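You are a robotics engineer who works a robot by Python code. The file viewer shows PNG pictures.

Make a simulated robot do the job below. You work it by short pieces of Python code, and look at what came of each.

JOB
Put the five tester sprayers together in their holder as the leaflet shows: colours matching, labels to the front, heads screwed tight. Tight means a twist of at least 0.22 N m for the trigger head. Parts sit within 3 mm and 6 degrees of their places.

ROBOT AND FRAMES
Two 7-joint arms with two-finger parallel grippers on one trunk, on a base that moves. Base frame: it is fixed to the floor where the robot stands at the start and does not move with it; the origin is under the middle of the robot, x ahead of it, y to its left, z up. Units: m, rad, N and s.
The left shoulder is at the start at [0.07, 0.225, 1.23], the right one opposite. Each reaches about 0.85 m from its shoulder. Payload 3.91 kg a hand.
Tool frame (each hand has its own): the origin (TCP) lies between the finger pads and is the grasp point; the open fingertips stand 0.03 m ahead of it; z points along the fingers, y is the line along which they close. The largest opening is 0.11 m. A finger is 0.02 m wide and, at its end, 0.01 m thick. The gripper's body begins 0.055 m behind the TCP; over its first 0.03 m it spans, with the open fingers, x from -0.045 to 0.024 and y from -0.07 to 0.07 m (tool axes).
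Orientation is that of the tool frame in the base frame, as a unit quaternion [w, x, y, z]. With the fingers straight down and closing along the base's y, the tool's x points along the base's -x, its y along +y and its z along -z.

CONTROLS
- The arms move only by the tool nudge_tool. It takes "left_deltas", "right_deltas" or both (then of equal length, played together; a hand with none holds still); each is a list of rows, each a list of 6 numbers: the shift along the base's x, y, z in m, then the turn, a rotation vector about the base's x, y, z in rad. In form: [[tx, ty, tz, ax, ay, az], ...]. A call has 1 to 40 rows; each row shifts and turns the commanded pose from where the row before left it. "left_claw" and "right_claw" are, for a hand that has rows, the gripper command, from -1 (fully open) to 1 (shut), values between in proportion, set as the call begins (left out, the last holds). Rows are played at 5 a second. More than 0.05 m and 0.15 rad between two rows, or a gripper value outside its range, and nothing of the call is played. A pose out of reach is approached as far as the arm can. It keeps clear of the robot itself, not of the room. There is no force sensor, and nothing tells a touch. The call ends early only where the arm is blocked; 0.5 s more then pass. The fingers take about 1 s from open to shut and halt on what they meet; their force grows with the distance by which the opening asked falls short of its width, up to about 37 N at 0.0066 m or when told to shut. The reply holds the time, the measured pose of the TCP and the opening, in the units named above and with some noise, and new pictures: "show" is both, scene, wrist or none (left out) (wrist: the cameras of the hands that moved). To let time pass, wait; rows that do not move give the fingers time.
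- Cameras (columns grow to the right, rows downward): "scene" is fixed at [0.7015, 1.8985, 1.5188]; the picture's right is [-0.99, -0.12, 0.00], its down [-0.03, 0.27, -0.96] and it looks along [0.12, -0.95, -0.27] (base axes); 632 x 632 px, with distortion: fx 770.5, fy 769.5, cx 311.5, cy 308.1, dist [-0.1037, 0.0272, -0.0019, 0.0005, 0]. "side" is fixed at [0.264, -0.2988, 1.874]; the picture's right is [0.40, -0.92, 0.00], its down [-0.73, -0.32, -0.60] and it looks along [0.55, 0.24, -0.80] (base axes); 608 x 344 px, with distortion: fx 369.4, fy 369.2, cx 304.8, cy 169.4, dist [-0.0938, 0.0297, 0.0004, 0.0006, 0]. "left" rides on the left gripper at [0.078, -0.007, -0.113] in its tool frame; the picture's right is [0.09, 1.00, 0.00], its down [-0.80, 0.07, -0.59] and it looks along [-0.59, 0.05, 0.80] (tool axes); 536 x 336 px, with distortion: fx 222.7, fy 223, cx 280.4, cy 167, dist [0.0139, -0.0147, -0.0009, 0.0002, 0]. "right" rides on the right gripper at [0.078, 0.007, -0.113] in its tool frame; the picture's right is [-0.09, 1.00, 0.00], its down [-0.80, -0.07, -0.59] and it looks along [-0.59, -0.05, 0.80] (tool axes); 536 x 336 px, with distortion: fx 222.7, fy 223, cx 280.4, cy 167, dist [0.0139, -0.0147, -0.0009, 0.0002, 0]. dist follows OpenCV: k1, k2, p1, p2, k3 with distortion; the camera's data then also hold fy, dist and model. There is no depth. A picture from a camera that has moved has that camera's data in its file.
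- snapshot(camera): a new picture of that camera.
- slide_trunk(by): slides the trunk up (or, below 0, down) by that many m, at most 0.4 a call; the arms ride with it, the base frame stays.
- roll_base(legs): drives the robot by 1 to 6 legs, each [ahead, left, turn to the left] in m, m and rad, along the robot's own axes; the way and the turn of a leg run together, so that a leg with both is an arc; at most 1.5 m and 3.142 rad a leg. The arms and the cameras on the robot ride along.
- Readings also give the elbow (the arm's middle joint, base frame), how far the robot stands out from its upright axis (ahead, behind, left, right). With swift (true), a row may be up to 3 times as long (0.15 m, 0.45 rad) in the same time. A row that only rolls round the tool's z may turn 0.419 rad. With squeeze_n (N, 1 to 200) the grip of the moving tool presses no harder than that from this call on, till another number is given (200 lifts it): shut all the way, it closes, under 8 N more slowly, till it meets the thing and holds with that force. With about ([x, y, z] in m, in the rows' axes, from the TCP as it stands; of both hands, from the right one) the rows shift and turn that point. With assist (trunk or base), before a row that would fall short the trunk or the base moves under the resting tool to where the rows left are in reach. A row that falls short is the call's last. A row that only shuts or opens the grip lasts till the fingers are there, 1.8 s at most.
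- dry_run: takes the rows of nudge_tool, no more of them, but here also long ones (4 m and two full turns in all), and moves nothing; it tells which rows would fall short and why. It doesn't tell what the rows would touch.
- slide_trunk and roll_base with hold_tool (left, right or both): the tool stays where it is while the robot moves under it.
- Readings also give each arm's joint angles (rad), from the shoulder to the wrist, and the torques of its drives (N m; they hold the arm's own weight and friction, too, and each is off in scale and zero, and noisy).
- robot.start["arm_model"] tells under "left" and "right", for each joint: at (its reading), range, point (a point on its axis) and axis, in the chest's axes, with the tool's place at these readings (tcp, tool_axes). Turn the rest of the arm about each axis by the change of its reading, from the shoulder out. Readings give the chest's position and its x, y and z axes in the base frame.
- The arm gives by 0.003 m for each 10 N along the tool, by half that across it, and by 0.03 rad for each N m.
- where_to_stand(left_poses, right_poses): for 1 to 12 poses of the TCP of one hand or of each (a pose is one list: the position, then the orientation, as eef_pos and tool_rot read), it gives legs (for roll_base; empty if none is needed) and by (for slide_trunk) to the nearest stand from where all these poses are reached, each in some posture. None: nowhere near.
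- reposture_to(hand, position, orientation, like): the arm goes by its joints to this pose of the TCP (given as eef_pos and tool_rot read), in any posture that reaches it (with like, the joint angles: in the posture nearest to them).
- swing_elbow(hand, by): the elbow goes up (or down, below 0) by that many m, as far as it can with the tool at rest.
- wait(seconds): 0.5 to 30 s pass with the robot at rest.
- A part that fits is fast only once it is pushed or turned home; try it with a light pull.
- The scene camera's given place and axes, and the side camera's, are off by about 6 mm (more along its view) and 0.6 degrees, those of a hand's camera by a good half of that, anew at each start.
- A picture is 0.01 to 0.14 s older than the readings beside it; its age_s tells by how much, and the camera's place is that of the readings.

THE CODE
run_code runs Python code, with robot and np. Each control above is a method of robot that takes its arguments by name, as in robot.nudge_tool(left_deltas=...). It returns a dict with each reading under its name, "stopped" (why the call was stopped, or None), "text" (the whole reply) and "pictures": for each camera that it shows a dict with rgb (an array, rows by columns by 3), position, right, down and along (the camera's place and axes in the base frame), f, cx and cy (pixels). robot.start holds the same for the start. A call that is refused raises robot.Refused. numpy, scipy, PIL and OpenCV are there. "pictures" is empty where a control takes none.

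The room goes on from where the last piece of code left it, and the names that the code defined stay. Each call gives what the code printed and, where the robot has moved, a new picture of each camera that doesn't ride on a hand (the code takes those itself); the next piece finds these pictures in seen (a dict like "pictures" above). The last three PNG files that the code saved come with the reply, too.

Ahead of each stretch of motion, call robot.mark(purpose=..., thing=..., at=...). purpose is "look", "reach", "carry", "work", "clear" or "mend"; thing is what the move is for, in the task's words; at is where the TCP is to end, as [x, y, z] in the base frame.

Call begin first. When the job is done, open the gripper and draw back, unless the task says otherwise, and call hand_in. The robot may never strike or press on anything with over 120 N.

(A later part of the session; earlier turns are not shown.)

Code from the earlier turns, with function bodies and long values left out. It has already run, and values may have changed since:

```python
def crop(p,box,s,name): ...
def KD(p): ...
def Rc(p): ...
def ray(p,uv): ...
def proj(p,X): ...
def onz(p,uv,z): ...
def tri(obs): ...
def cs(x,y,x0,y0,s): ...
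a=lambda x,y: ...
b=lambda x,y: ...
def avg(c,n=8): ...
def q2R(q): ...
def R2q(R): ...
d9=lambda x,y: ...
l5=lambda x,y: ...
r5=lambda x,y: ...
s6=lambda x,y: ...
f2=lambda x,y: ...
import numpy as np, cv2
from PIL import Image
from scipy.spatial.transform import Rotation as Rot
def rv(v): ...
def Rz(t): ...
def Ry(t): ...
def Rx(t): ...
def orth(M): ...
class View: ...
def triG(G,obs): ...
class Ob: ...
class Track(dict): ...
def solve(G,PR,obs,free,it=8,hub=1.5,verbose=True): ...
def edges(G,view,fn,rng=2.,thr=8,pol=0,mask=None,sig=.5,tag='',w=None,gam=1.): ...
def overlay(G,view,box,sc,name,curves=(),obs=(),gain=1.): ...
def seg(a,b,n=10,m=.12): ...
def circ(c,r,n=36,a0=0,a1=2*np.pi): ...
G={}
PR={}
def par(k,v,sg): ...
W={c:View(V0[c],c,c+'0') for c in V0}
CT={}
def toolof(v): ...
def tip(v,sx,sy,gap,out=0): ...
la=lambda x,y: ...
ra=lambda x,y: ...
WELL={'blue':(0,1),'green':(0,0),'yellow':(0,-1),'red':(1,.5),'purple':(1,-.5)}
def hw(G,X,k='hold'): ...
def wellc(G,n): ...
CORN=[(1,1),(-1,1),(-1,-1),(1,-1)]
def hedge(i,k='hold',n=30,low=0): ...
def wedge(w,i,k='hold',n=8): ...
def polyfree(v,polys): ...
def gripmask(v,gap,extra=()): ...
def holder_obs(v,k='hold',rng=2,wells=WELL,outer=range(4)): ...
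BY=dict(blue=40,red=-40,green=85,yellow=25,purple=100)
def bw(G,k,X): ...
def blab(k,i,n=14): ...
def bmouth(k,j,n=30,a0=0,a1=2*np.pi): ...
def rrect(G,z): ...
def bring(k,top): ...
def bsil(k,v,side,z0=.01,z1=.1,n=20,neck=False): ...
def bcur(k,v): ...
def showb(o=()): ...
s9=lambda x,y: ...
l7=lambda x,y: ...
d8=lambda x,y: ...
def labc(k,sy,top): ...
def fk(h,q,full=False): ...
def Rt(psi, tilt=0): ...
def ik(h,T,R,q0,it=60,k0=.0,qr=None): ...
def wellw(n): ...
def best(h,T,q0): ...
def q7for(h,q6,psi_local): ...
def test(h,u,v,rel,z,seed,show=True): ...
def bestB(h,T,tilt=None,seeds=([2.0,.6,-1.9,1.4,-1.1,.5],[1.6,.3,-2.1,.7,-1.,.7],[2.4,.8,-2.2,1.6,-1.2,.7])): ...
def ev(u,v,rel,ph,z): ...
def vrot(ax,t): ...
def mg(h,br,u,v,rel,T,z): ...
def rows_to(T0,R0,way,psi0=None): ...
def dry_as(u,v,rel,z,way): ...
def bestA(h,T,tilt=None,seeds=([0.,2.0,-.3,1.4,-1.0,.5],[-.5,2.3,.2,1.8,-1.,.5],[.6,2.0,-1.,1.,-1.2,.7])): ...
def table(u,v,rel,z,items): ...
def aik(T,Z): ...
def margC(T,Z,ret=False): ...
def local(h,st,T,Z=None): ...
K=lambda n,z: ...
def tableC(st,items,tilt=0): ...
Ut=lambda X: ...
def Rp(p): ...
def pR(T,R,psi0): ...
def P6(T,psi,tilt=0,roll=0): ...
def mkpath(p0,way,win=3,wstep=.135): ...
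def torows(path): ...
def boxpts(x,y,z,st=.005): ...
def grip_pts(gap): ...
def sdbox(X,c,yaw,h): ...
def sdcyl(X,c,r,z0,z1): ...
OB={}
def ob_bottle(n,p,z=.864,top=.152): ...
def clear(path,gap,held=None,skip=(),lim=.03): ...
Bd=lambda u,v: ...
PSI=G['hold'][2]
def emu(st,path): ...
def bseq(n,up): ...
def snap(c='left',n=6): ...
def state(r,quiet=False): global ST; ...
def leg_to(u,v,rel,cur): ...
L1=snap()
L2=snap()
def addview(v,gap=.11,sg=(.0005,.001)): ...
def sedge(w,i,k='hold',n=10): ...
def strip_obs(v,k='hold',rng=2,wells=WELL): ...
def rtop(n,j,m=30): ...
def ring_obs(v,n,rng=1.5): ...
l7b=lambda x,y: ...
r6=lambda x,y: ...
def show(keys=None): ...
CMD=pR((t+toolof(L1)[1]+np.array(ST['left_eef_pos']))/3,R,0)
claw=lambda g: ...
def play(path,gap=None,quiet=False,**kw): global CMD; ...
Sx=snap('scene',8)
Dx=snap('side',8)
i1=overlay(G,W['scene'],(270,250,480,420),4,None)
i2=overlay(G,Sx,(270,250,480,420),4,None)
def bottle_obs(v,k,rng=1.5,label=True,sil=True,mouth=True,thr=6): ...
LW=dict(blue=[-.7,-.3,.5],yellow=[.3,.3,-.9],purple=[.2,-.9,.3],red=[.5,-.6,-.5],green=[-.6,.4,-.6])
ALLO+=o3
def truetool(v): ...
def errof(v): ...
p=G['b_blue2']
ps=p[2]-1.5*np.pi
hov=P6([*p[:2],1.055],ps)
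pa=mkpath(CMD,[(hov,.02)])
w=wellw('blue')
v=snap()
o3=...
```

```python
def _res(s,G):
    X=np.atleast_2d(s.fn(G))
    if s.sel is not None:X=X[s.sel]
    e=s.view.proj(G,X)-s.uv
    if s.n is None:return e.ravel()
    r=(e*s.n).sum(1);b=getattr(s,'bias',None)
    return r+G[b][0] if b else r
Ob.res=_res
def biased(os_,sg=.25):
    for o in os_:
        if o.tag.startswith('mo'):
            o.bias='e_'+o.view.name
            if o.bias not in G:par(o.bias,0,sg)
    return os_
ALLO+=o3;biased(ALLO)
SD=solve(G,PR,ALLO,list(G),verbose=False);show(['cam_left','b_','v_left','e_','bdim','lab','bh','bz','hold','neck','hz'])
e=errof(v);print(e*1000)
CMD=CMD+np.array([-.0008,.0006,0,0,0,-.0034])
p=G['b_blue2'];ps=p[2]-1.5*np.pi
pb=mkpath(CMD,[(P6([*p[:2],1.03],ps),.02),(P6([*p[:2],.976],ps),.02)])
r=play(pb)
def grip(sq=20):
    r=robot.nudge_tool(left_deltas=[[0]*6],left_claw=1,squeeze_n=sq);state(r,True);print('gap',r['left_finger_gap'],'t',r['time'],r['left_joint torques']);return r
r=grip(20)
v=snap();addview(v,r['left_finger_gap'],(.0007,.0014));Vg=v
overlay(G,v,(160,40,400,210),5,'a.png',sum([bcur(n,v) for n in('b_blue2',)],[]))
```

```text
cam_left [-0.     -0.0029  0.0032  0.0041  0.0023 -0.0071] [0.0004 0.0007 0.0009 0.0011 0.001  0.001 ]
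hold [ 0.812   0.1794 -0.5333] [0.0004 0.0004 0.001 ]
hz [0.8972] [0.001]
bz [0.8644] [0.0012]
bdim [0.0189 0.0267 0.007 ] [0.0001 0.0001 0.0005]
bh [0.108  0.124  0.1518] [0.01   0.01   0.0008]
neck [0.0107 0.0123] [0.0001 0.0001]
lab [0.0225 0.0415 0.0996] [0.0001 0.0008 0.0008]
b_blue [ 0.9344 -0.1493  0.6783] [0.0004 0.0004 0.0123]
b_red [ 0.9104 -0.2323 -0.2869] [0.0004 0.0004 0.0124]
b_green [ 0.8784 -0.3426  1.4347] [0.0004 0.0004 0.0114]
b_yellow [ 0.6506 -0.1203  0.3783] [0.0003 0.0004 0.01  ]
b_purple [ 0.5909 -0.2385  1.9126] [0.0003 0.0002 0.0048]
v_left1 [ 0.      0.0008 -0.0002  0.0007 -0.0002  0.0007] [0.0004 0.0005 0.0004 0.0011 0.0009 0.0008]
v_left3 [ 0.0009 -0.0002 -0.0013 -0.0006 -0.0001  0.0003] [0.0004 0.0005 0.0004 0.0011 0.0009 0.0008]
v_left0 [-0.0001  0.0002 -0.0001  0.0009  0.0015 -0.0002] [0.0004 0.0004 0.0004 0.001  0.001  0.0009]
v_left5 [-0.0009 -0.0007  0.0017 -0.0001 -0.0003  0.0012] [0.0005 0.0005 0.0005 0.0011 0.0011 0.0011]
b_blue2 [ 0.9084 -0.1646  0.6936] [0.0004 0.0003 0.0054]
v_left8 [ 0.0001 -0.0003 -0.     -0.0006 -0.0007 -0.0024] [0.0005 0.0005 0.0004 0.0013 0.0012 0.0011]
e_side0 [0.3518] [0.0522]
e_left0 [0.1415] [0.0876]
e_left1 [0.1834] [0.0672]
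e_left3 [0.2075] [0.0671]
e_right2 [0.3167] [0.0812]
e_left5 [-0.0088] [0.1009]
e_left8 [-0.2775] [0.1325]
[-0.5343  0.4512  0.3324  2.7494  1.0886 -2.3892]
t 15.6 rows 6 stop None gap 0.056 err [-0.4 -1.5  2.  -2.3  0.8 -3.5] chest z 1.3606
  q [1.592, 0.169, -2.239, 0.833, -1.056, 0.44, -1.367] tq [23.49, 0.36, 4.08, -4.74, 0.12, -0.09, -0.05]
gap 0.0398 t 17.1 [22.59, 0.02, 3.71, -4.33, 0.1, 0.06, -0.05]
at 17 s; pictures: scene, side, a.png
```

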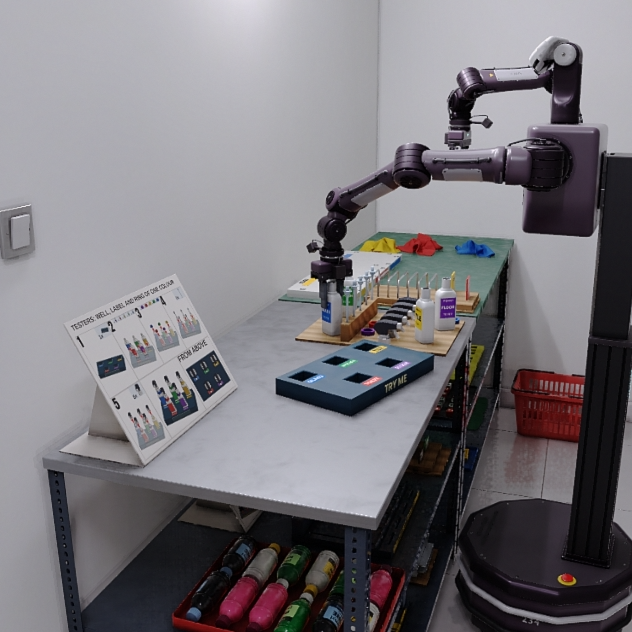

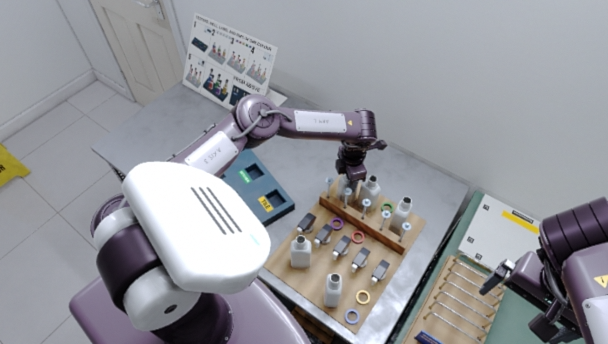

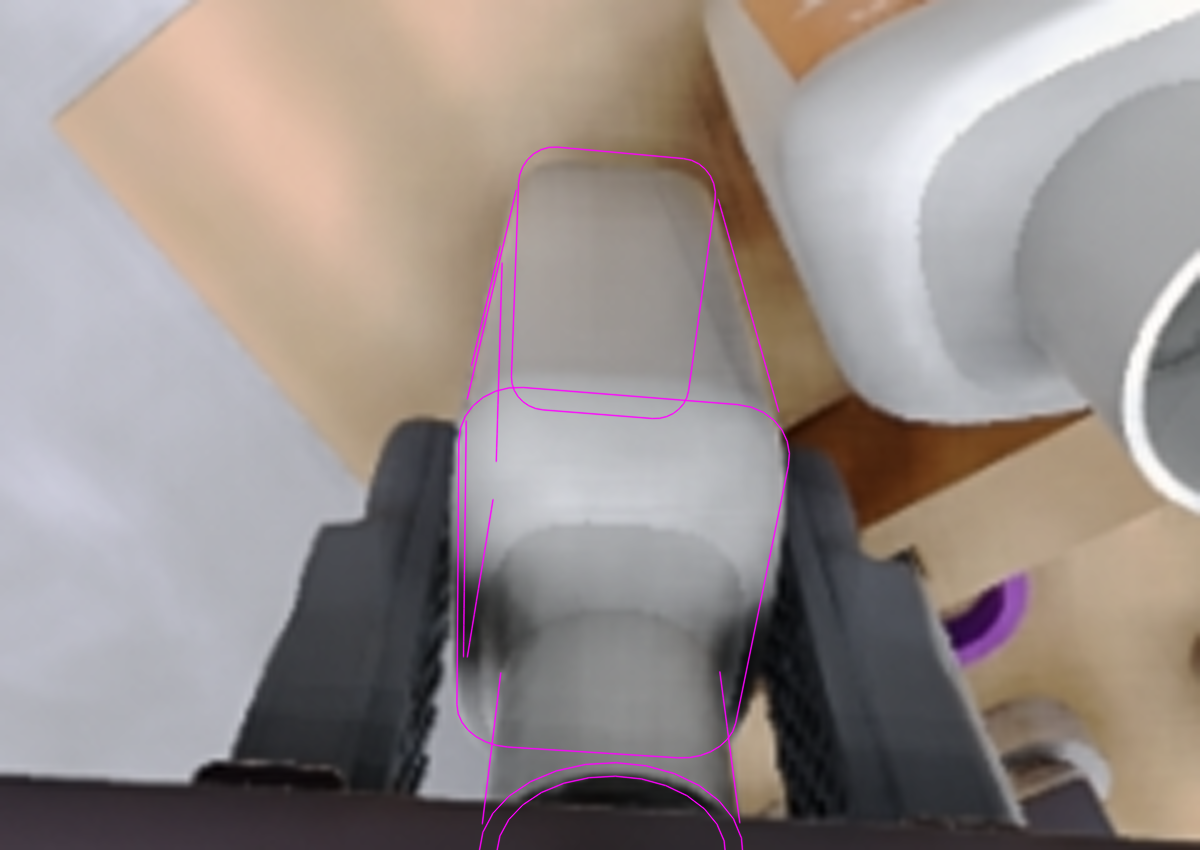

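```python
def heldbottle(across_depth):
    hx,hy=(.027,.02) if across_depth else (.02,.027)
    return boxpts((-hx,hx),(-hy,hy),(0,.112),.006)
del OB['Bblue']
w=wellw('blue');psf=G['hold'][2]-np.pi/2
pa=mkpath(CMD,[(P6([.913,-.160,1.0],ps),.015),(P6([.94,-.125,1.035],ps+.08),.025),(P6([.955,-.06,1.045],ps+.35),.035),(P6([w[0],w[1]-.02,1.04],psf-.03),.04),(P6([*w[:2],1.025],psf),.02)])
print(len(pa),clear(pa,.04,heldbottle(1)),robot.dry_run(left_deltas=torows(pa))['text'])
```

```text
22 {'Bred': 11, 'T0': 29, 'T1': 12, '*Bred': 5, '*T0': 24, '*T1': 28, '*rack': 9, '*holder': 16, '*board': 0} every row is in reach
at 17 s; pictures: scene, side
```

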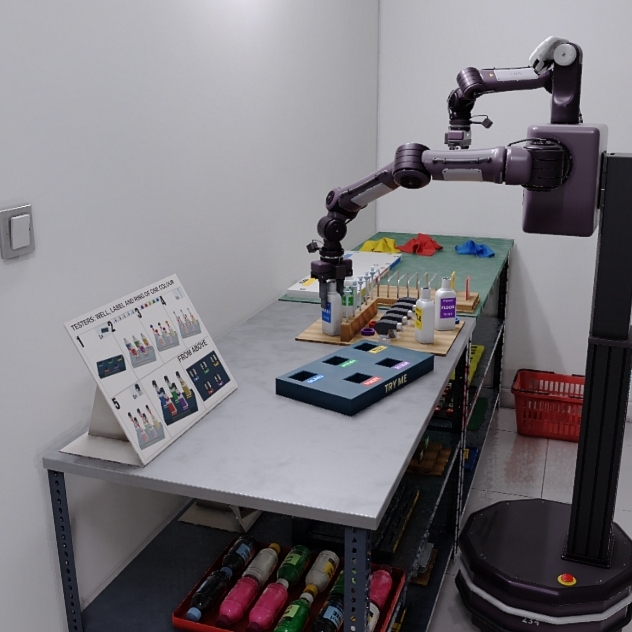

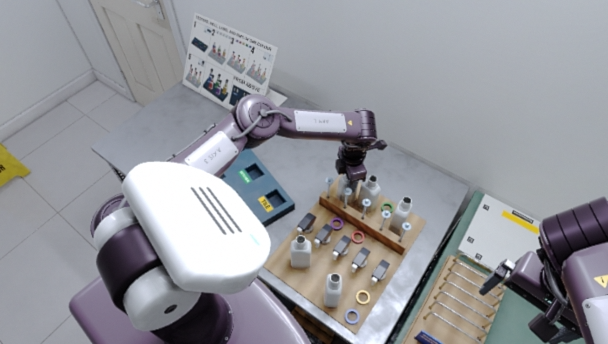

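```python
robot.mark(purpose='carry',thing='blue bottle',at=[float(w[0]),float(w[1]),.976])
r=play(pa)
v=snap();addview(v,.04,(.0007,.0014));Vh=v;Sx=snap('scene',8)
def inhand(v,key,col,Rob):
    """object pose: params in the tool frame about the grasp point; Rob turns object axes into tool axes"""
    def f(G,X):
        c=G['v_'+v.name];Rc_=rv(c[3:])@v.R;tc_=v.t+v.R.T@c[:3];Rct,tc=CT[v.cam];R=Rc_.T@Rct;t=tc_-R@tc
        h=G[key];return ((np.array(X)-[0,0,f.z0])@(rv(h[3:])@Rob).T+h[:3])@R.T+t
    f.col=col;f.z0=.1116;return f
Rob_depth=Rt(0).T@Rz(1.5*np.pi);Rob_width=Rt(0).T@Rz(np.pi)
par('ih_blue',np.zeros(6),[.001,.0003,.001,.002,.004,.002])
kb=inhand(v,'ih_blue','blue',Rob_depth)
scv=lambda k='hold':[hedge(i,k) for i in range(4)]+[wedge(w_,i,k) for w_ in WELL for i in range(4)]+[sedge(w_,i,k) for w_ in WELL for i in range(4)]
overlay(G,v,(140,0,420,210),5,'a.png',bcur(kb,v)+scv())
overlay(G,Sx,(280,285,380,400),8,'b.png',bcur(kb,Sx)+scv())
```

```text
t 22.4 rows 21 stop None gap 0.0398 err [-1.  -0.4  2.2 -4.   2.4 -2. ] chest z 1.3612
  q [1.59, 0.929, -2.009, 0.691, -1.297, 0.332, -0.422] tq [18.01, -1.23, 3.99, -3.91, -0.05, 0.06, -0.04]
at 22 s; pictures: scene, side, a.png, b.png
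```

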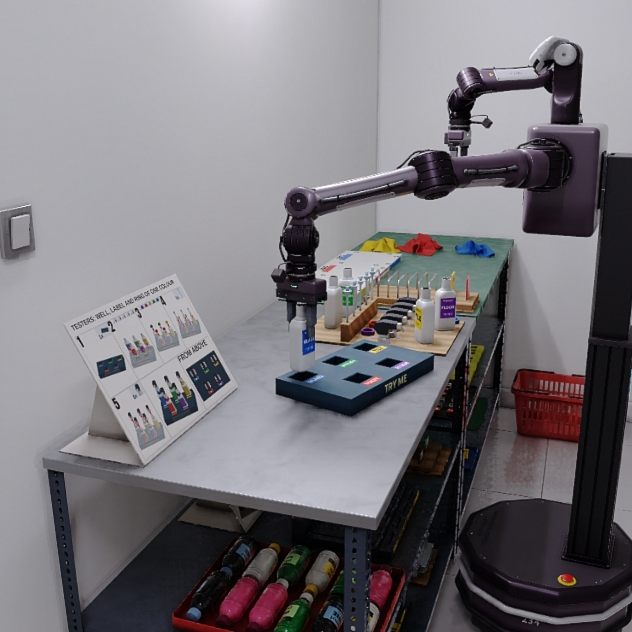

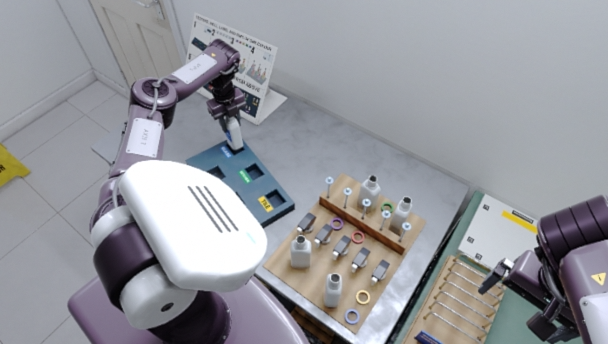

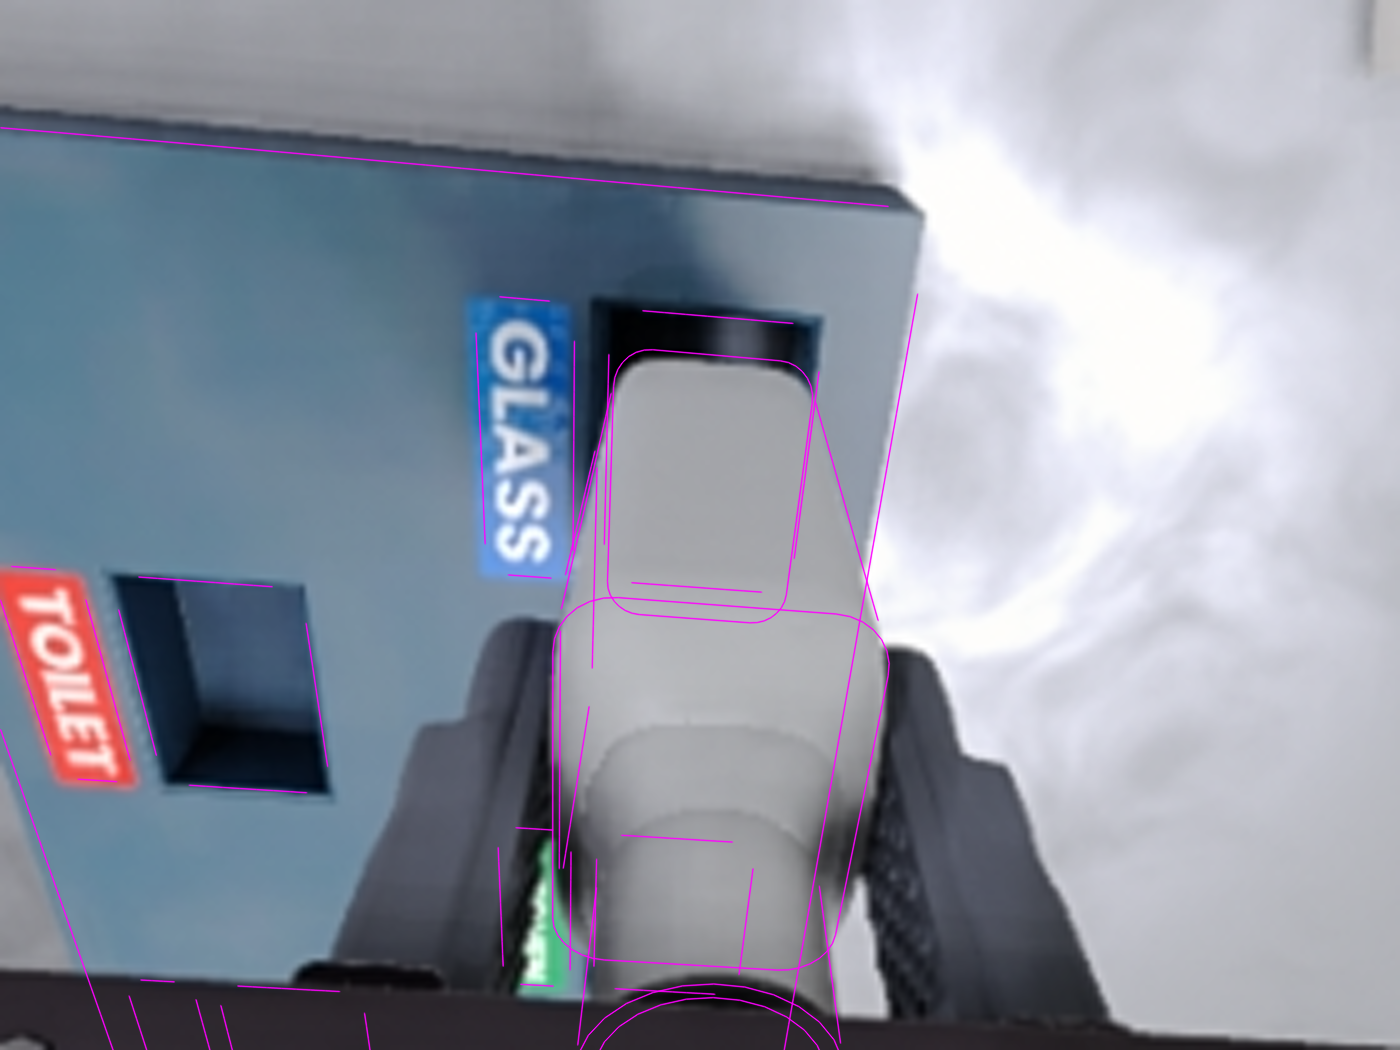

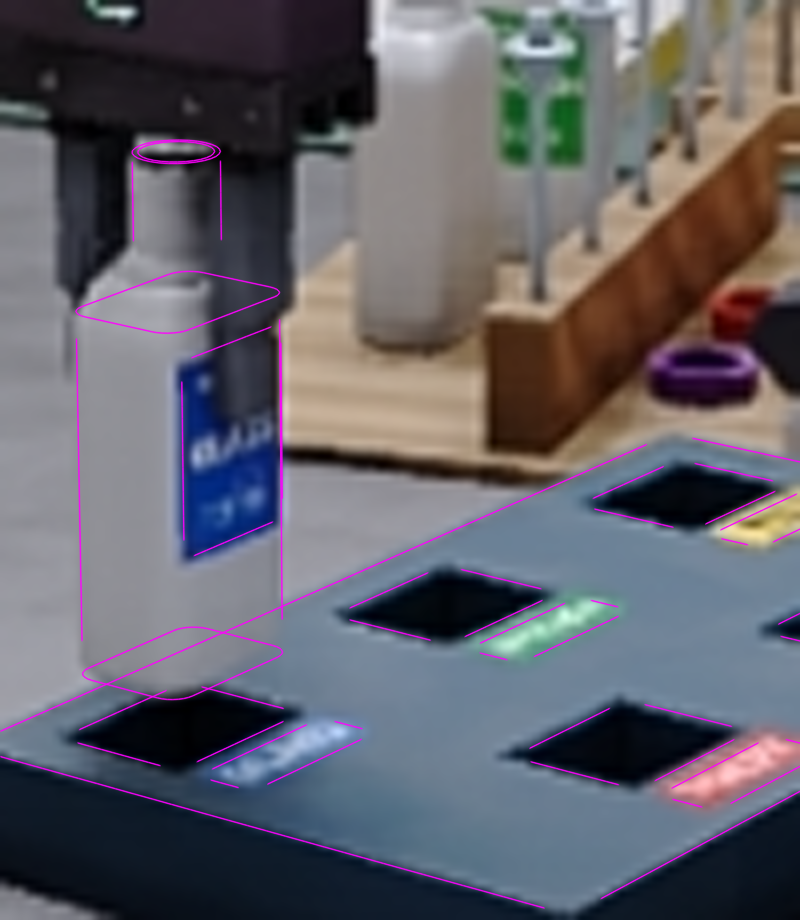

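```python
i1=overlay(G,Vh,(135,105,215,170),10,None,gain=1.6);i2=overlay(G,Vh,(230,48,315,113),10,None,gain=1.6)
Image.fromarray(np.hstack([i1,i2])).save('a.png')
overlay(G,L2,(410,20,480,80),14,'b.png',gain=1.5)
```

```text
at 22 s; pictures: a.png, b.png
```

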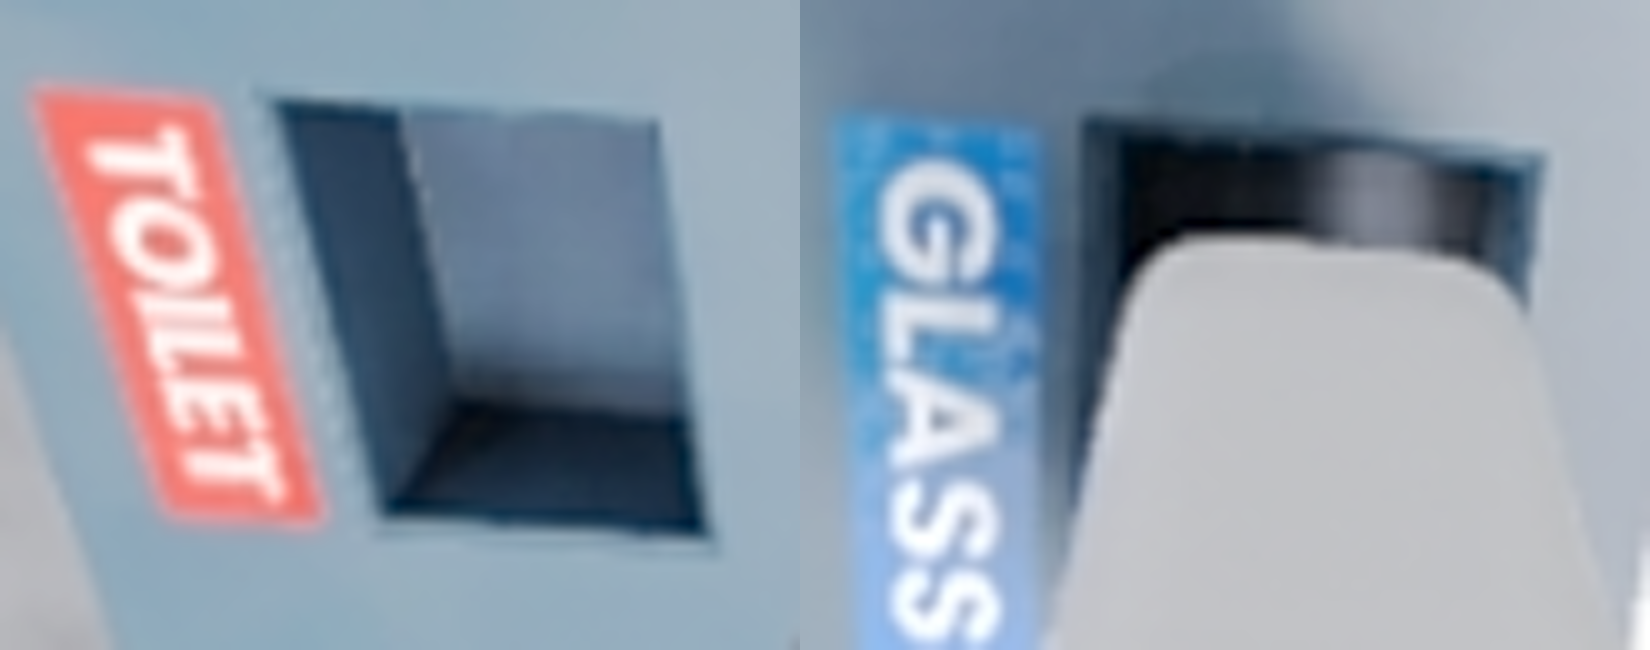

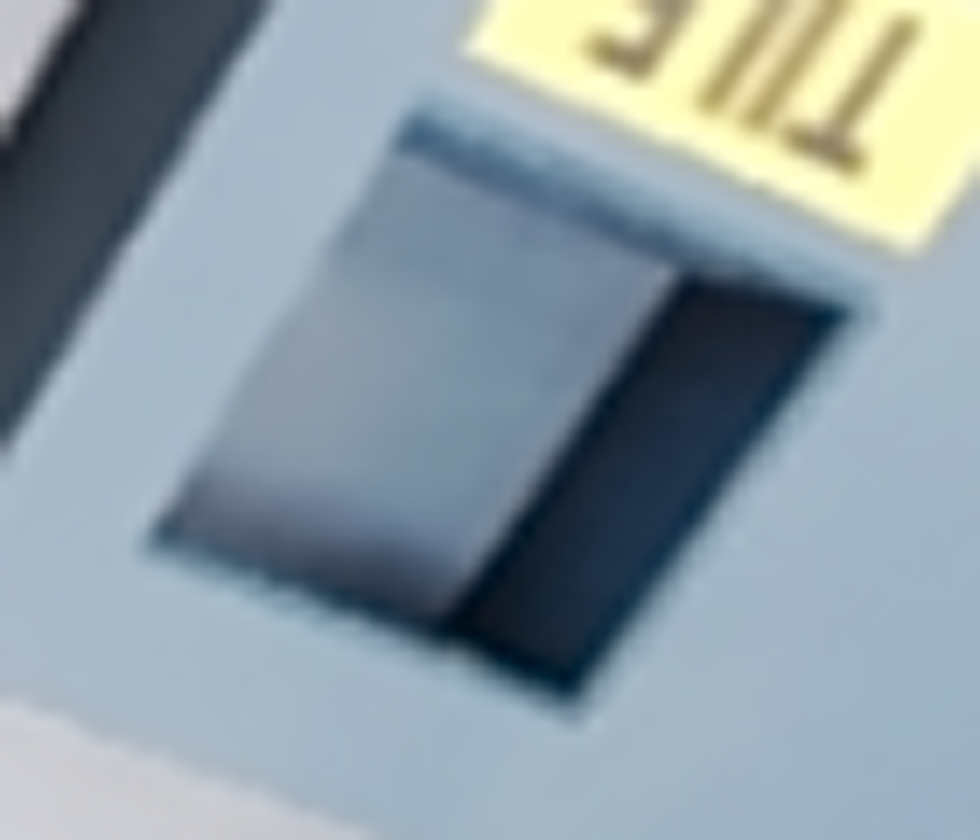

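```python
def wedge(w,i,k='hold',n=10):
    def fn(G):
        d=G['wdim'];A,B=CORN[i],CORN[(i+1)%4]
        return hw(G,wellc(G,w)+seg([A[0]*d[0],A[1]*d[1],-.0012],[B[0]*d[0],B[1]*d[1],-.0012],n,.15),k)
    return fn
ALLO=[o for o in ALLO if not(o.tag.startswith('w') and o.tag[1].islower())]
G['wdim']=np.array([.0225,.0287]);G['wrow'][:2]-=.0012;G['strip'][:2]+=.0012
PR['wdim']=(G['wdim'].copy(),np.array([.003,.003]));PR['strip']=(G['strip'].copy(),np.array([.003]*3))
def hullmask(v,X,grow=1):
    m=np.zeros(v.free.shape,np.uint8);cv2.fillPoly(m,[cv2.convexHull(np.int32(np.round(np.clip(v.proj(G,X),-2000,2000))))[:,0]],1)
    v.free=v.free&~(cv2.dilate(m,np.ones((2*grow+1,2*grow+1)))>0)
def bottlepts(k):return np.vstack([bring(k,0)(G),bring(k,1)(G),bmouth(k,1)(G)])
ALLO=[o for o in ALLO if not(o.tag[:1]=='s' and o.tag[:3]!='sil' and o.view.cam in('scene','side'))]
hullmask(Vh,bottlepts(kb),2)
for rr in(2,1.2,1):
    o3=holder_obs(Vh,rng=rr,wells=(),outer=(0,3))+strip_obs(Vh,rng=rr,wells=('blue','red'))
    for vv,ws in((Vh,('blue','red')),(L1,('yellow','green')),(L2,('yellow','green')),(W['left'],('purple',)),(W['scene'],WELL)):
        for w_ in ws:
            for i in range(4):o3+=edges(G,vv,wedge(w_,i),rng=rr,thr=10,tag='w'+w_+str(i),sig=.35 if vv.cam=='left' else .5)
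    SD=solve(G,PR,ALLO+o3,list(G),verbose=False)
show(['cam_left','v_'+Vh.name,'hold','hz','wrow','wdim','strip','hdim'])
ALLO+=o3
overlay(G,Vh,(140,0,420,210),5,'a.png',bcur(kb,Vh)+scv(),o3)
X=hw(G,wellc(G,'red')+[-G['wdim'][0],-G['wdim'][1],0]);o_,d_=Vh.ray(G,cs(455,403,135,105,10));k_=((X-o_)[:2]@d_[:2])/(d_[:2]@d_[:2]);print('floor',o_+k_*d_,X)
print('err',errof(Vh)*1000)
```

```text
cam_left [-0.0002 -0.003   0.0032  0.0038  0.0014 -0.0073] [0.0003 0.0007 0.0009 0.0011 0.0009 0.001 ]
hold [ 0.8114  0.1795 -0.5327] [0.0004 0.0003 0.0009]
hz [0.8975] [0.001]
hdim [0.1045 0.1797 0.038 ] [0.0001 0.0002 0.01  ]
wrow [ 0.0649 -0.0458  0.1298] [0.0001 0.0002 0.0002]
wdim [0.021 0.029] [0.0001 0.0001]
strip [-0.0273 -0.0476  0.0291] [0.0001 0.0001 0.0001]
v_left10 [ 0.0003  0.     -0.0006 -0.0003 -0.0002 -0.0007] [0.0005 0.0005 0.0005 0.0013 0.0012 0.001 ]
floor [0.7719 0.2447 0.8679] [0.7721 0.2443 0.8975]
err [ 0.2102  0.2139  3.3995 -4.8183  3.7948 -0.6424]
at 22 s; pictures: a.png
```

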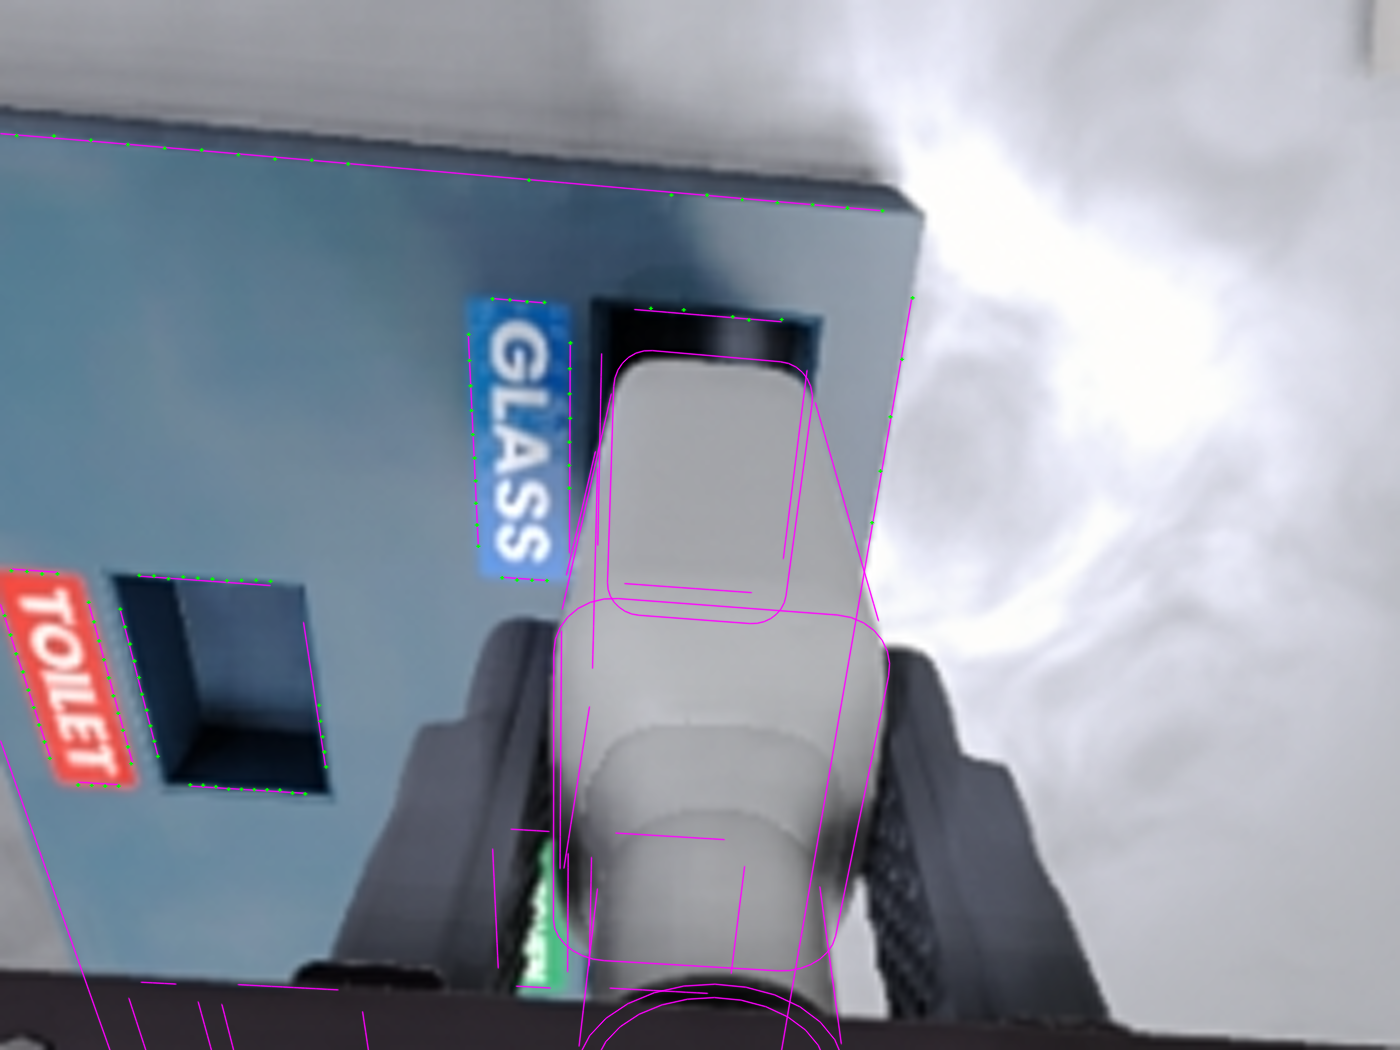

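```python
def fit_inhand(v,kb,key,label=False,gap=.04):
    fr=v.free;v.free=None;vis=lambda uv:np.ones(len(uv),bool)
    for rr in(2,1):
        o=[]
        for sd in(-1,1):o+=edges(G,v,bsil(kb,v,sd,.012,.07),rng=rr,thr=5,tag='sil',sig=.4)
        am=np.arctan2(*(v.pose(G)[1]-bw(G,kb,[[0,0,0]])[0])[1::-1]);ax=bw(G,kb,[[0,0,0],[1,0,0]]);am-=np.arctan2(*(ax[1]-ax[0])[1::-1])
        o+=edges(G,v,bmouth(kb,0,12,am-.5,am+.5),rng=rr,thr=6,tag='arc',sig=.4)
        if label:
            for i in(1,2,3):o+=edges(G,v,blab(kb,i),rng=rr,tag='lab',sig=.3,thr=5,w=LW[kb.col])
        sd_=solve(G,PR,o,[key],verbose=False)
    v.free=fr;print(key,G[key]*1000,sd_[key]*1000);return o
def objpose(kb):
    O=bw(G,kb,np.vstack([np.zeros(3),np.eye(3)]));return (O[1:]-O[0]).T,O[0]
def retarget(kb,T,Rdes):
    """commanded pose that brings the held thing's origin to T with axes Rdes"""
    R,t=objpose(kb);dR=Rdes@R.T
    return pR(np.array(T)+dR@(CMD[:3]-t),dR@Rp(CMD),CMD[3])
kb.z0=.113
oi=fit_inhand(Vh,kb,'ih_blue')
Rb_,tb=objpose(kb);w=wellw('blue');print('bottom-well',(tb-w)*1000,Rot.from_matrix(Rb_@Rz(G['hold'][2]+np.pi).T).as_rotvec()*1000)
tgt=retarget(kb,[*w[:2],.8665],Rz(G['hold'][2]+np.pi));print(tgt,CMD)
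up=tgt.copy();up[2]=1.015
pa=mkpath(CMD,[(up,.008),(tgt+[0,0,.012,0,0,0],.011),(tgt,.005)]);print(len(pa))
r=play(pa)
v=snap();addview(v,.04,(.0007,.0014));kb=inhand(v,'ih_blue','blue',Rob_depth);kb.z0=.113;Sx=snap('scene',8)
overlay(G,v,(140,0,420,210),5,'a.png',bcur(kb,v)+scv())
par('B_blue',[*w[:2],G['hold'][2]+np.pi,.868],[.002,.002,.05,.003])
overlay(G,Sx,(280,295,380,410),8,'b.png',bcur('B_blue',Sx)+scv())
```

```text
ih_blue [-0.6385 -0.0012 -0.0007 -0.3531 -0.7092  0.0109] [0.3147 0.1309 1.     1.678  3.7158 1.9903]
bottom-well [ 0.9106 -1.5618 17.946 ] [-3.7262  2.5466 -5.3653]
[ 0.9334  0.2586  0.9761 -2.0987 -0.0045  0.0003] [ 0.9345  0.2575  1.025  -2.1041  0.      0.    ]
10
t 24.5 rows 9 stop None gap 0.0398 err [-0.1  2.1  2.  -0.2  3.7  2.1] chest z 1.3612
  q [1.457, 0.883, -1.995, 0.613, -1.192, 0.365, -0.401] tq [18.34, 0.71, 2.95, -4.36, 0.23, 0.21, -0.07]
at 25 s; pictures: scene, side, a.png, b.png
```

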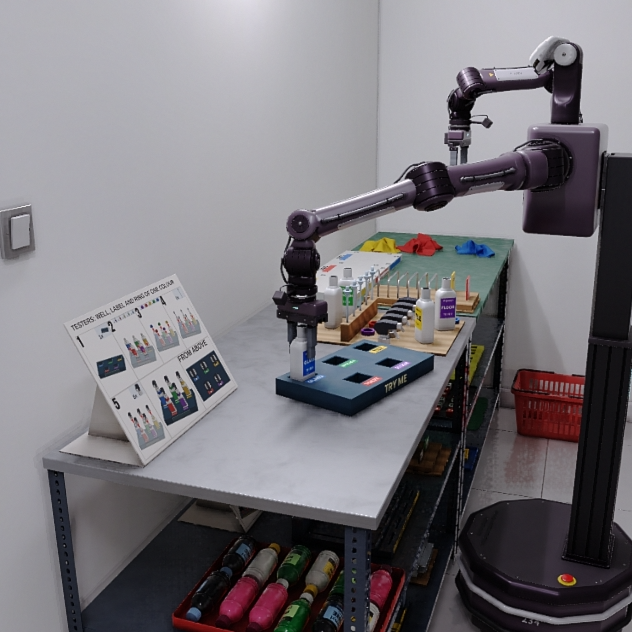

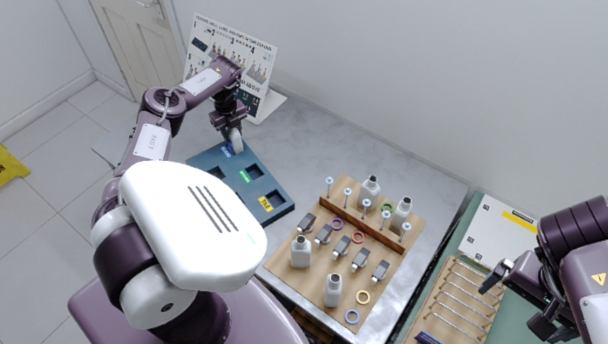

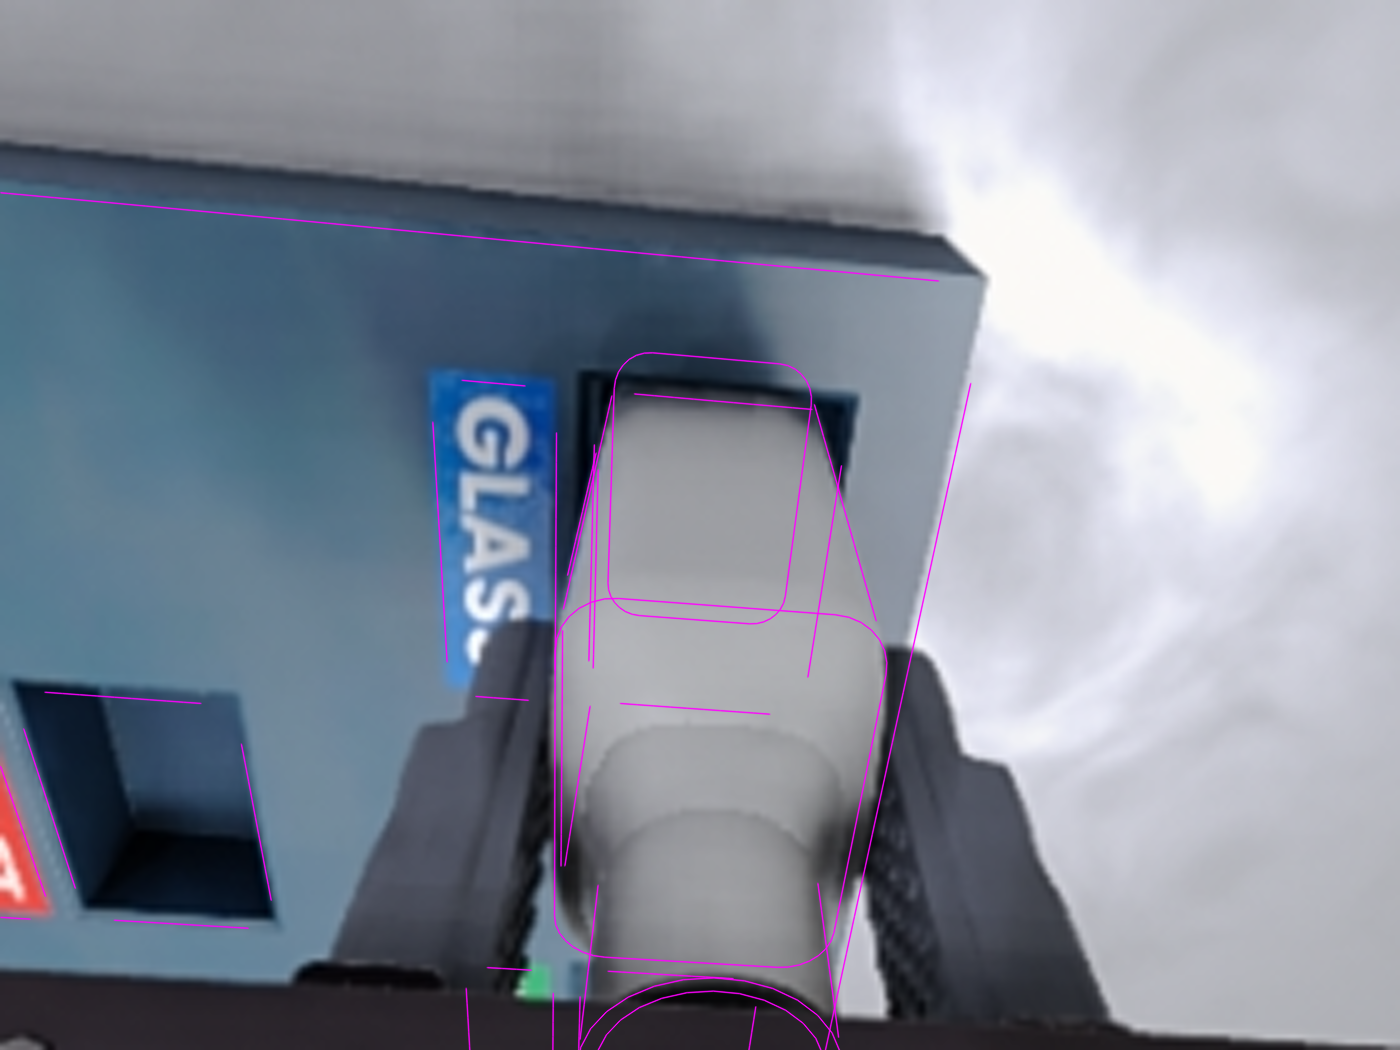

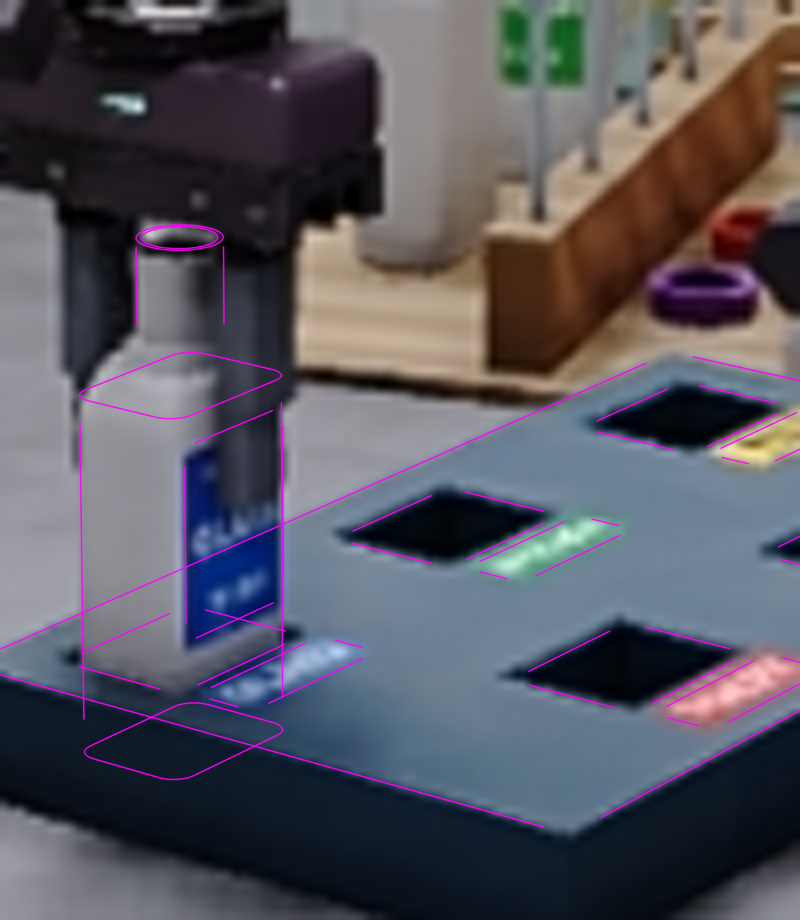

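```python
def locate(v,hull=None,wells=WELL,outer=range(4),extra=None,rngs=(3,1.5,1)):
    PR['v_'+v.name]=(np.zeros(6),np.array([.001]*3+[.002]*3))
    if hull is not None:hullmask(v,hull,2)
    for rr in rngs:
        o=holder_obs(v,rng=rr,wells=(),outer=outer)+strip_obs(v,rng=rr,wells=wells)
        if extra:o+=extra(rr)
        sd=solve(G,PR,o,['v_'+v.name]+[k for k in set(getattr(x,'bias',None) for x in o) if k],verbose=False)
    rms=np.sqrt(np.mean(np.concatenate([x.res(G) for x in o])**2))
    print('view',v.name,'n',sum(len(x.uv) for x in o),'rms %.2f'%rms,'corr',(G['v_'+v.name]*1000).round(1),'err',(errof(v)*1000).round(1));return o
o1=locate(v,bottlepts(kb),('blue','red'),(0,3));v1=v
robot.mark(purpose='work',thing='blue bottle',at=[float(x) for x in CMD[:3]-[0,0,.003]])
r=play(mkpath(CMD,[(CMD-[0,0,.003,0,0,0],.003)],win=2))
v=snap();addview(v,.04);kb=inhand(v,'ih_blue','blue',Rob_depth);kb.z0=.113
o2=locate(v,bottlepts(kb),('blue','red'),(0,3))
print(truetool(v1)[1],truetool(v)[1]);oi=fit_inhand(v,kb,'ih_blue')
```

```text
view left12 n 72 rms 0.22 corr [ 0.4  1.7 -0.1 -0.6 -0.5  0.8] err [ 0.2  0.7  2.9 -1.   3.   1.7]
t 25.2 rows 2 stop None gap 0.0398 err [-0.1  1.9  4.5 -0.1  1.6  1.5] chest z 1.3607
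  q [1.454, 0.876, -1.997, 0.602, -1.19, 0.37, -0.403] tq [15.34, -0.49, 2.54, -2.95, 0.28, 0.4, -0.06]
view left14 n 71 rms 0.21 corr [ 0.5  1.5  0.  -0.1 -0.1  0.6] err [ 0.1  0.4  5.2 -1.2  2.1  1. ]
[0.9335 0.2593 0.979 ] [0.9335 0.259  0.9783]
ih_blue [-0.7574 -0.0308 -0.0009 -1.2888 -0.7435 -0.009 ] [0.3171 0.1314 1.     1.6525 3.6565 1.9903]
at 25 s; pictures: scene, side
```

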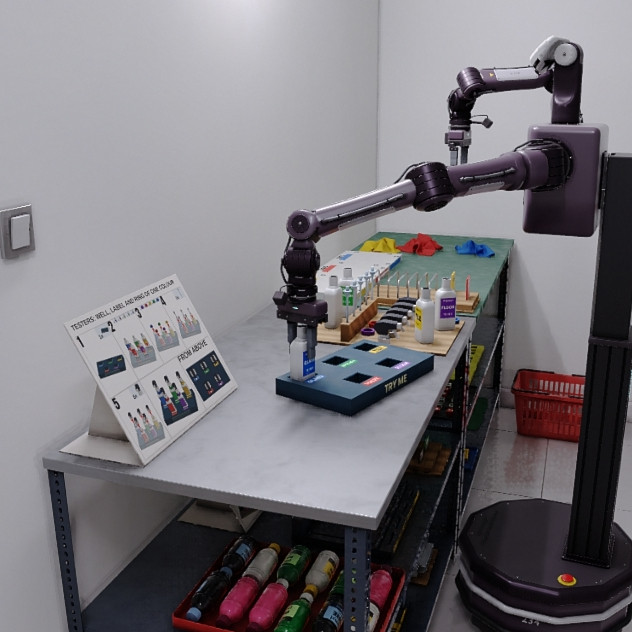

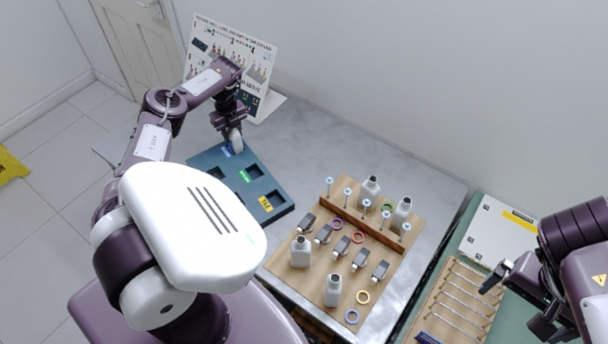

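```python
c0=CMD.copy()
r=play(mkpath(CMD,[(c0-[0,0,.003,0,0,0],.003)],win=2));print(r['m'][2])
r=play(mkpath(CMD,[(c0+[0,0,.007,0,0,0],.005)],win=2));print(r['m'][2])
v=snap();addview(v,.04);kb=inhand(v,'ih_blue','blue',Rob_depth);kb.z0=.113
o2=locate(v,bottlepts(kb),('blue','red'),(0,3));print(truetool(v)[1]);oi=fit_inhand(v,kb,'ih_blue')
```

```text
t 26.1 rows 2 stop None gap 0.0398 err [-0.3  0.1  8.4 -0.1 -0.5  2.9] chest z 1.3609
  q [1.449, 0.869, -1.998, 0.59, -1.189, 0.375, -0.405] tq [12.24, -1.38, 1.86, -0.62, 0.3, 0.85, -0.09]
0.9784827350050134
t 27.0 rows 3 stop None gap 0.0398 err [ 0.3  0.5  1.4 -0.1  0.1  2.3] chest z 1.3613
  q [1.468, 0.892, -1.99, 0.627, -1.201, 0.353, -0.401] tq [18.44, 0.34, 4.17, -4.13, 0.37, 0.5, -0.04]
0.9814651680056731
view left15 n 71 rms 0.16 corr [-0.4  0.9 -0.3 -0.7  1.9 -1.7] err [ 0.1  0.3  2.4 -2.6  0.2  1.4]
[0.9335 0.259  0.9825]
ih_blue [-0.6578 -0.0684  0.0004 -1.1625 -0.788  -0.0383] [0.322  0.1322 1.     1.6572 3.667  1.9903]
at 27 s; pictures: scene, side
```

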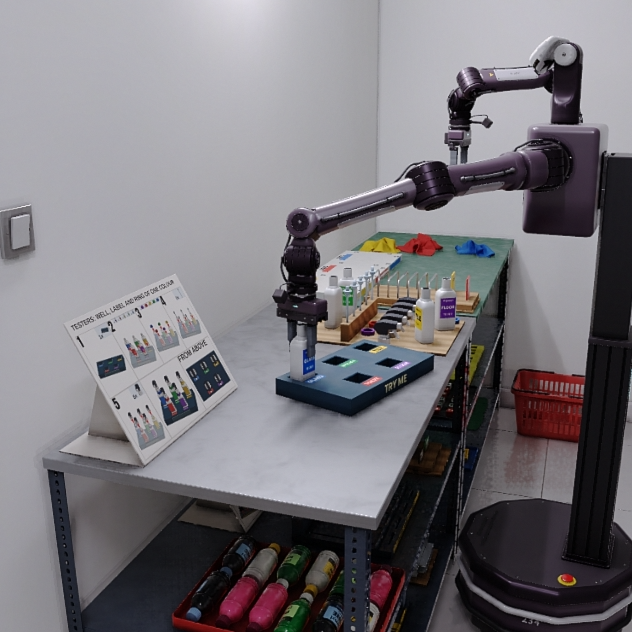

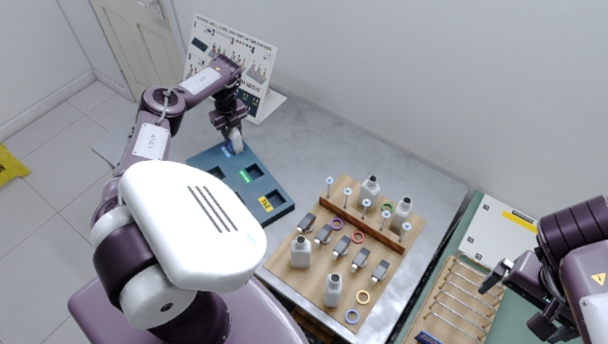

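```python
CMD=CMD+[0,0,.002,0,0,0]
robot.mark(purpose='carry',thing='blue bottle',at=[float(CMD[0]),float(CMD[1]),.978])
t_=CMD.copy();t_[2]=.9775
r=play(mkpath(CMD,[(t_,.005)],win=2))
def release(gap):
    r=robot.nudge_tool(left_deltas=[[0]*6],left_claw=claw(gap));state(r,True);print('open',r['left_finger_gap'],'t',r['time']);return r
def fl(x):return [float(i) for i in x[:3]]
G['B_blue'][3]=.866;PR['B_blue']=(G['B_blue'].copy(),PR['B_blue'][1]);ob_bottle('blue',G['B_blue'].copy(),.866)
robot.mark(purpose='clear',thing='blue bottle',at=fl(CMD+[0,0,.085,0,0,0]))
release(.08)
p=G['b_yellow'];ps=p[2]-np.pi
hov=P6([*p[:2],1.06],ps)
pa=mkpath(CMD,[(CMD+[0,0,.07,0,0,0],.025),(CMD+[-.02,-.03,.1,-.05,0,0],.03),(P6([p[0]+.01,p[1]+.015,1.08],ps),.042),(hov,.02)]);c_=clear(pa,.08);print(len(pa),c_)
assert min(c_.values())>8
robot.mark(purpose='reach',thing='yellow bottle',at=[float(p[0]),float(p[1]),.978])
r=play(pa)
v=snap();addview(v,.08,(.001,.002));Sx=snap('scene',8)
overlay(G,v,(140,0,420,210),4,'a.png',bcur('b_yellow',v))
overlay(G,Sx,(270,270,470,420),6,'b.png',bcur('B_blue',Sx)+bcur('b_yellow',Sx)+bcur('b_purple',Sx)+scv())
```

```text
t 27.6 rows 2 stop None gap 0.0398 err [ 0.1  1.3  1.  -0.7  3.4  1.2] chest z 1.3613
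  q [1.459, 0.883, -1.991, 0.613, -1.196, 0.361, -0.403] tq [17.84, -0.03, 3.39, -4.11, 0.43, 0.4, -0.06]
open 0.0799 t 28.6
19 {'Bblue': 14}
t 33.3 rows 18 stop None gap 0.0799 err [ 1.   0.6 -0.2  0.7 -0.8  5.1] chest z 1.3579
  q [1.878, 0.658, -2.03, 2.175, -1.211, 0.042, 0.583] tq [15.11, -0.72, 6.76, -0.8, -0.02, 0.0, -0.06]
at 33 s; pictures: scene, side, a.png, b.png
```

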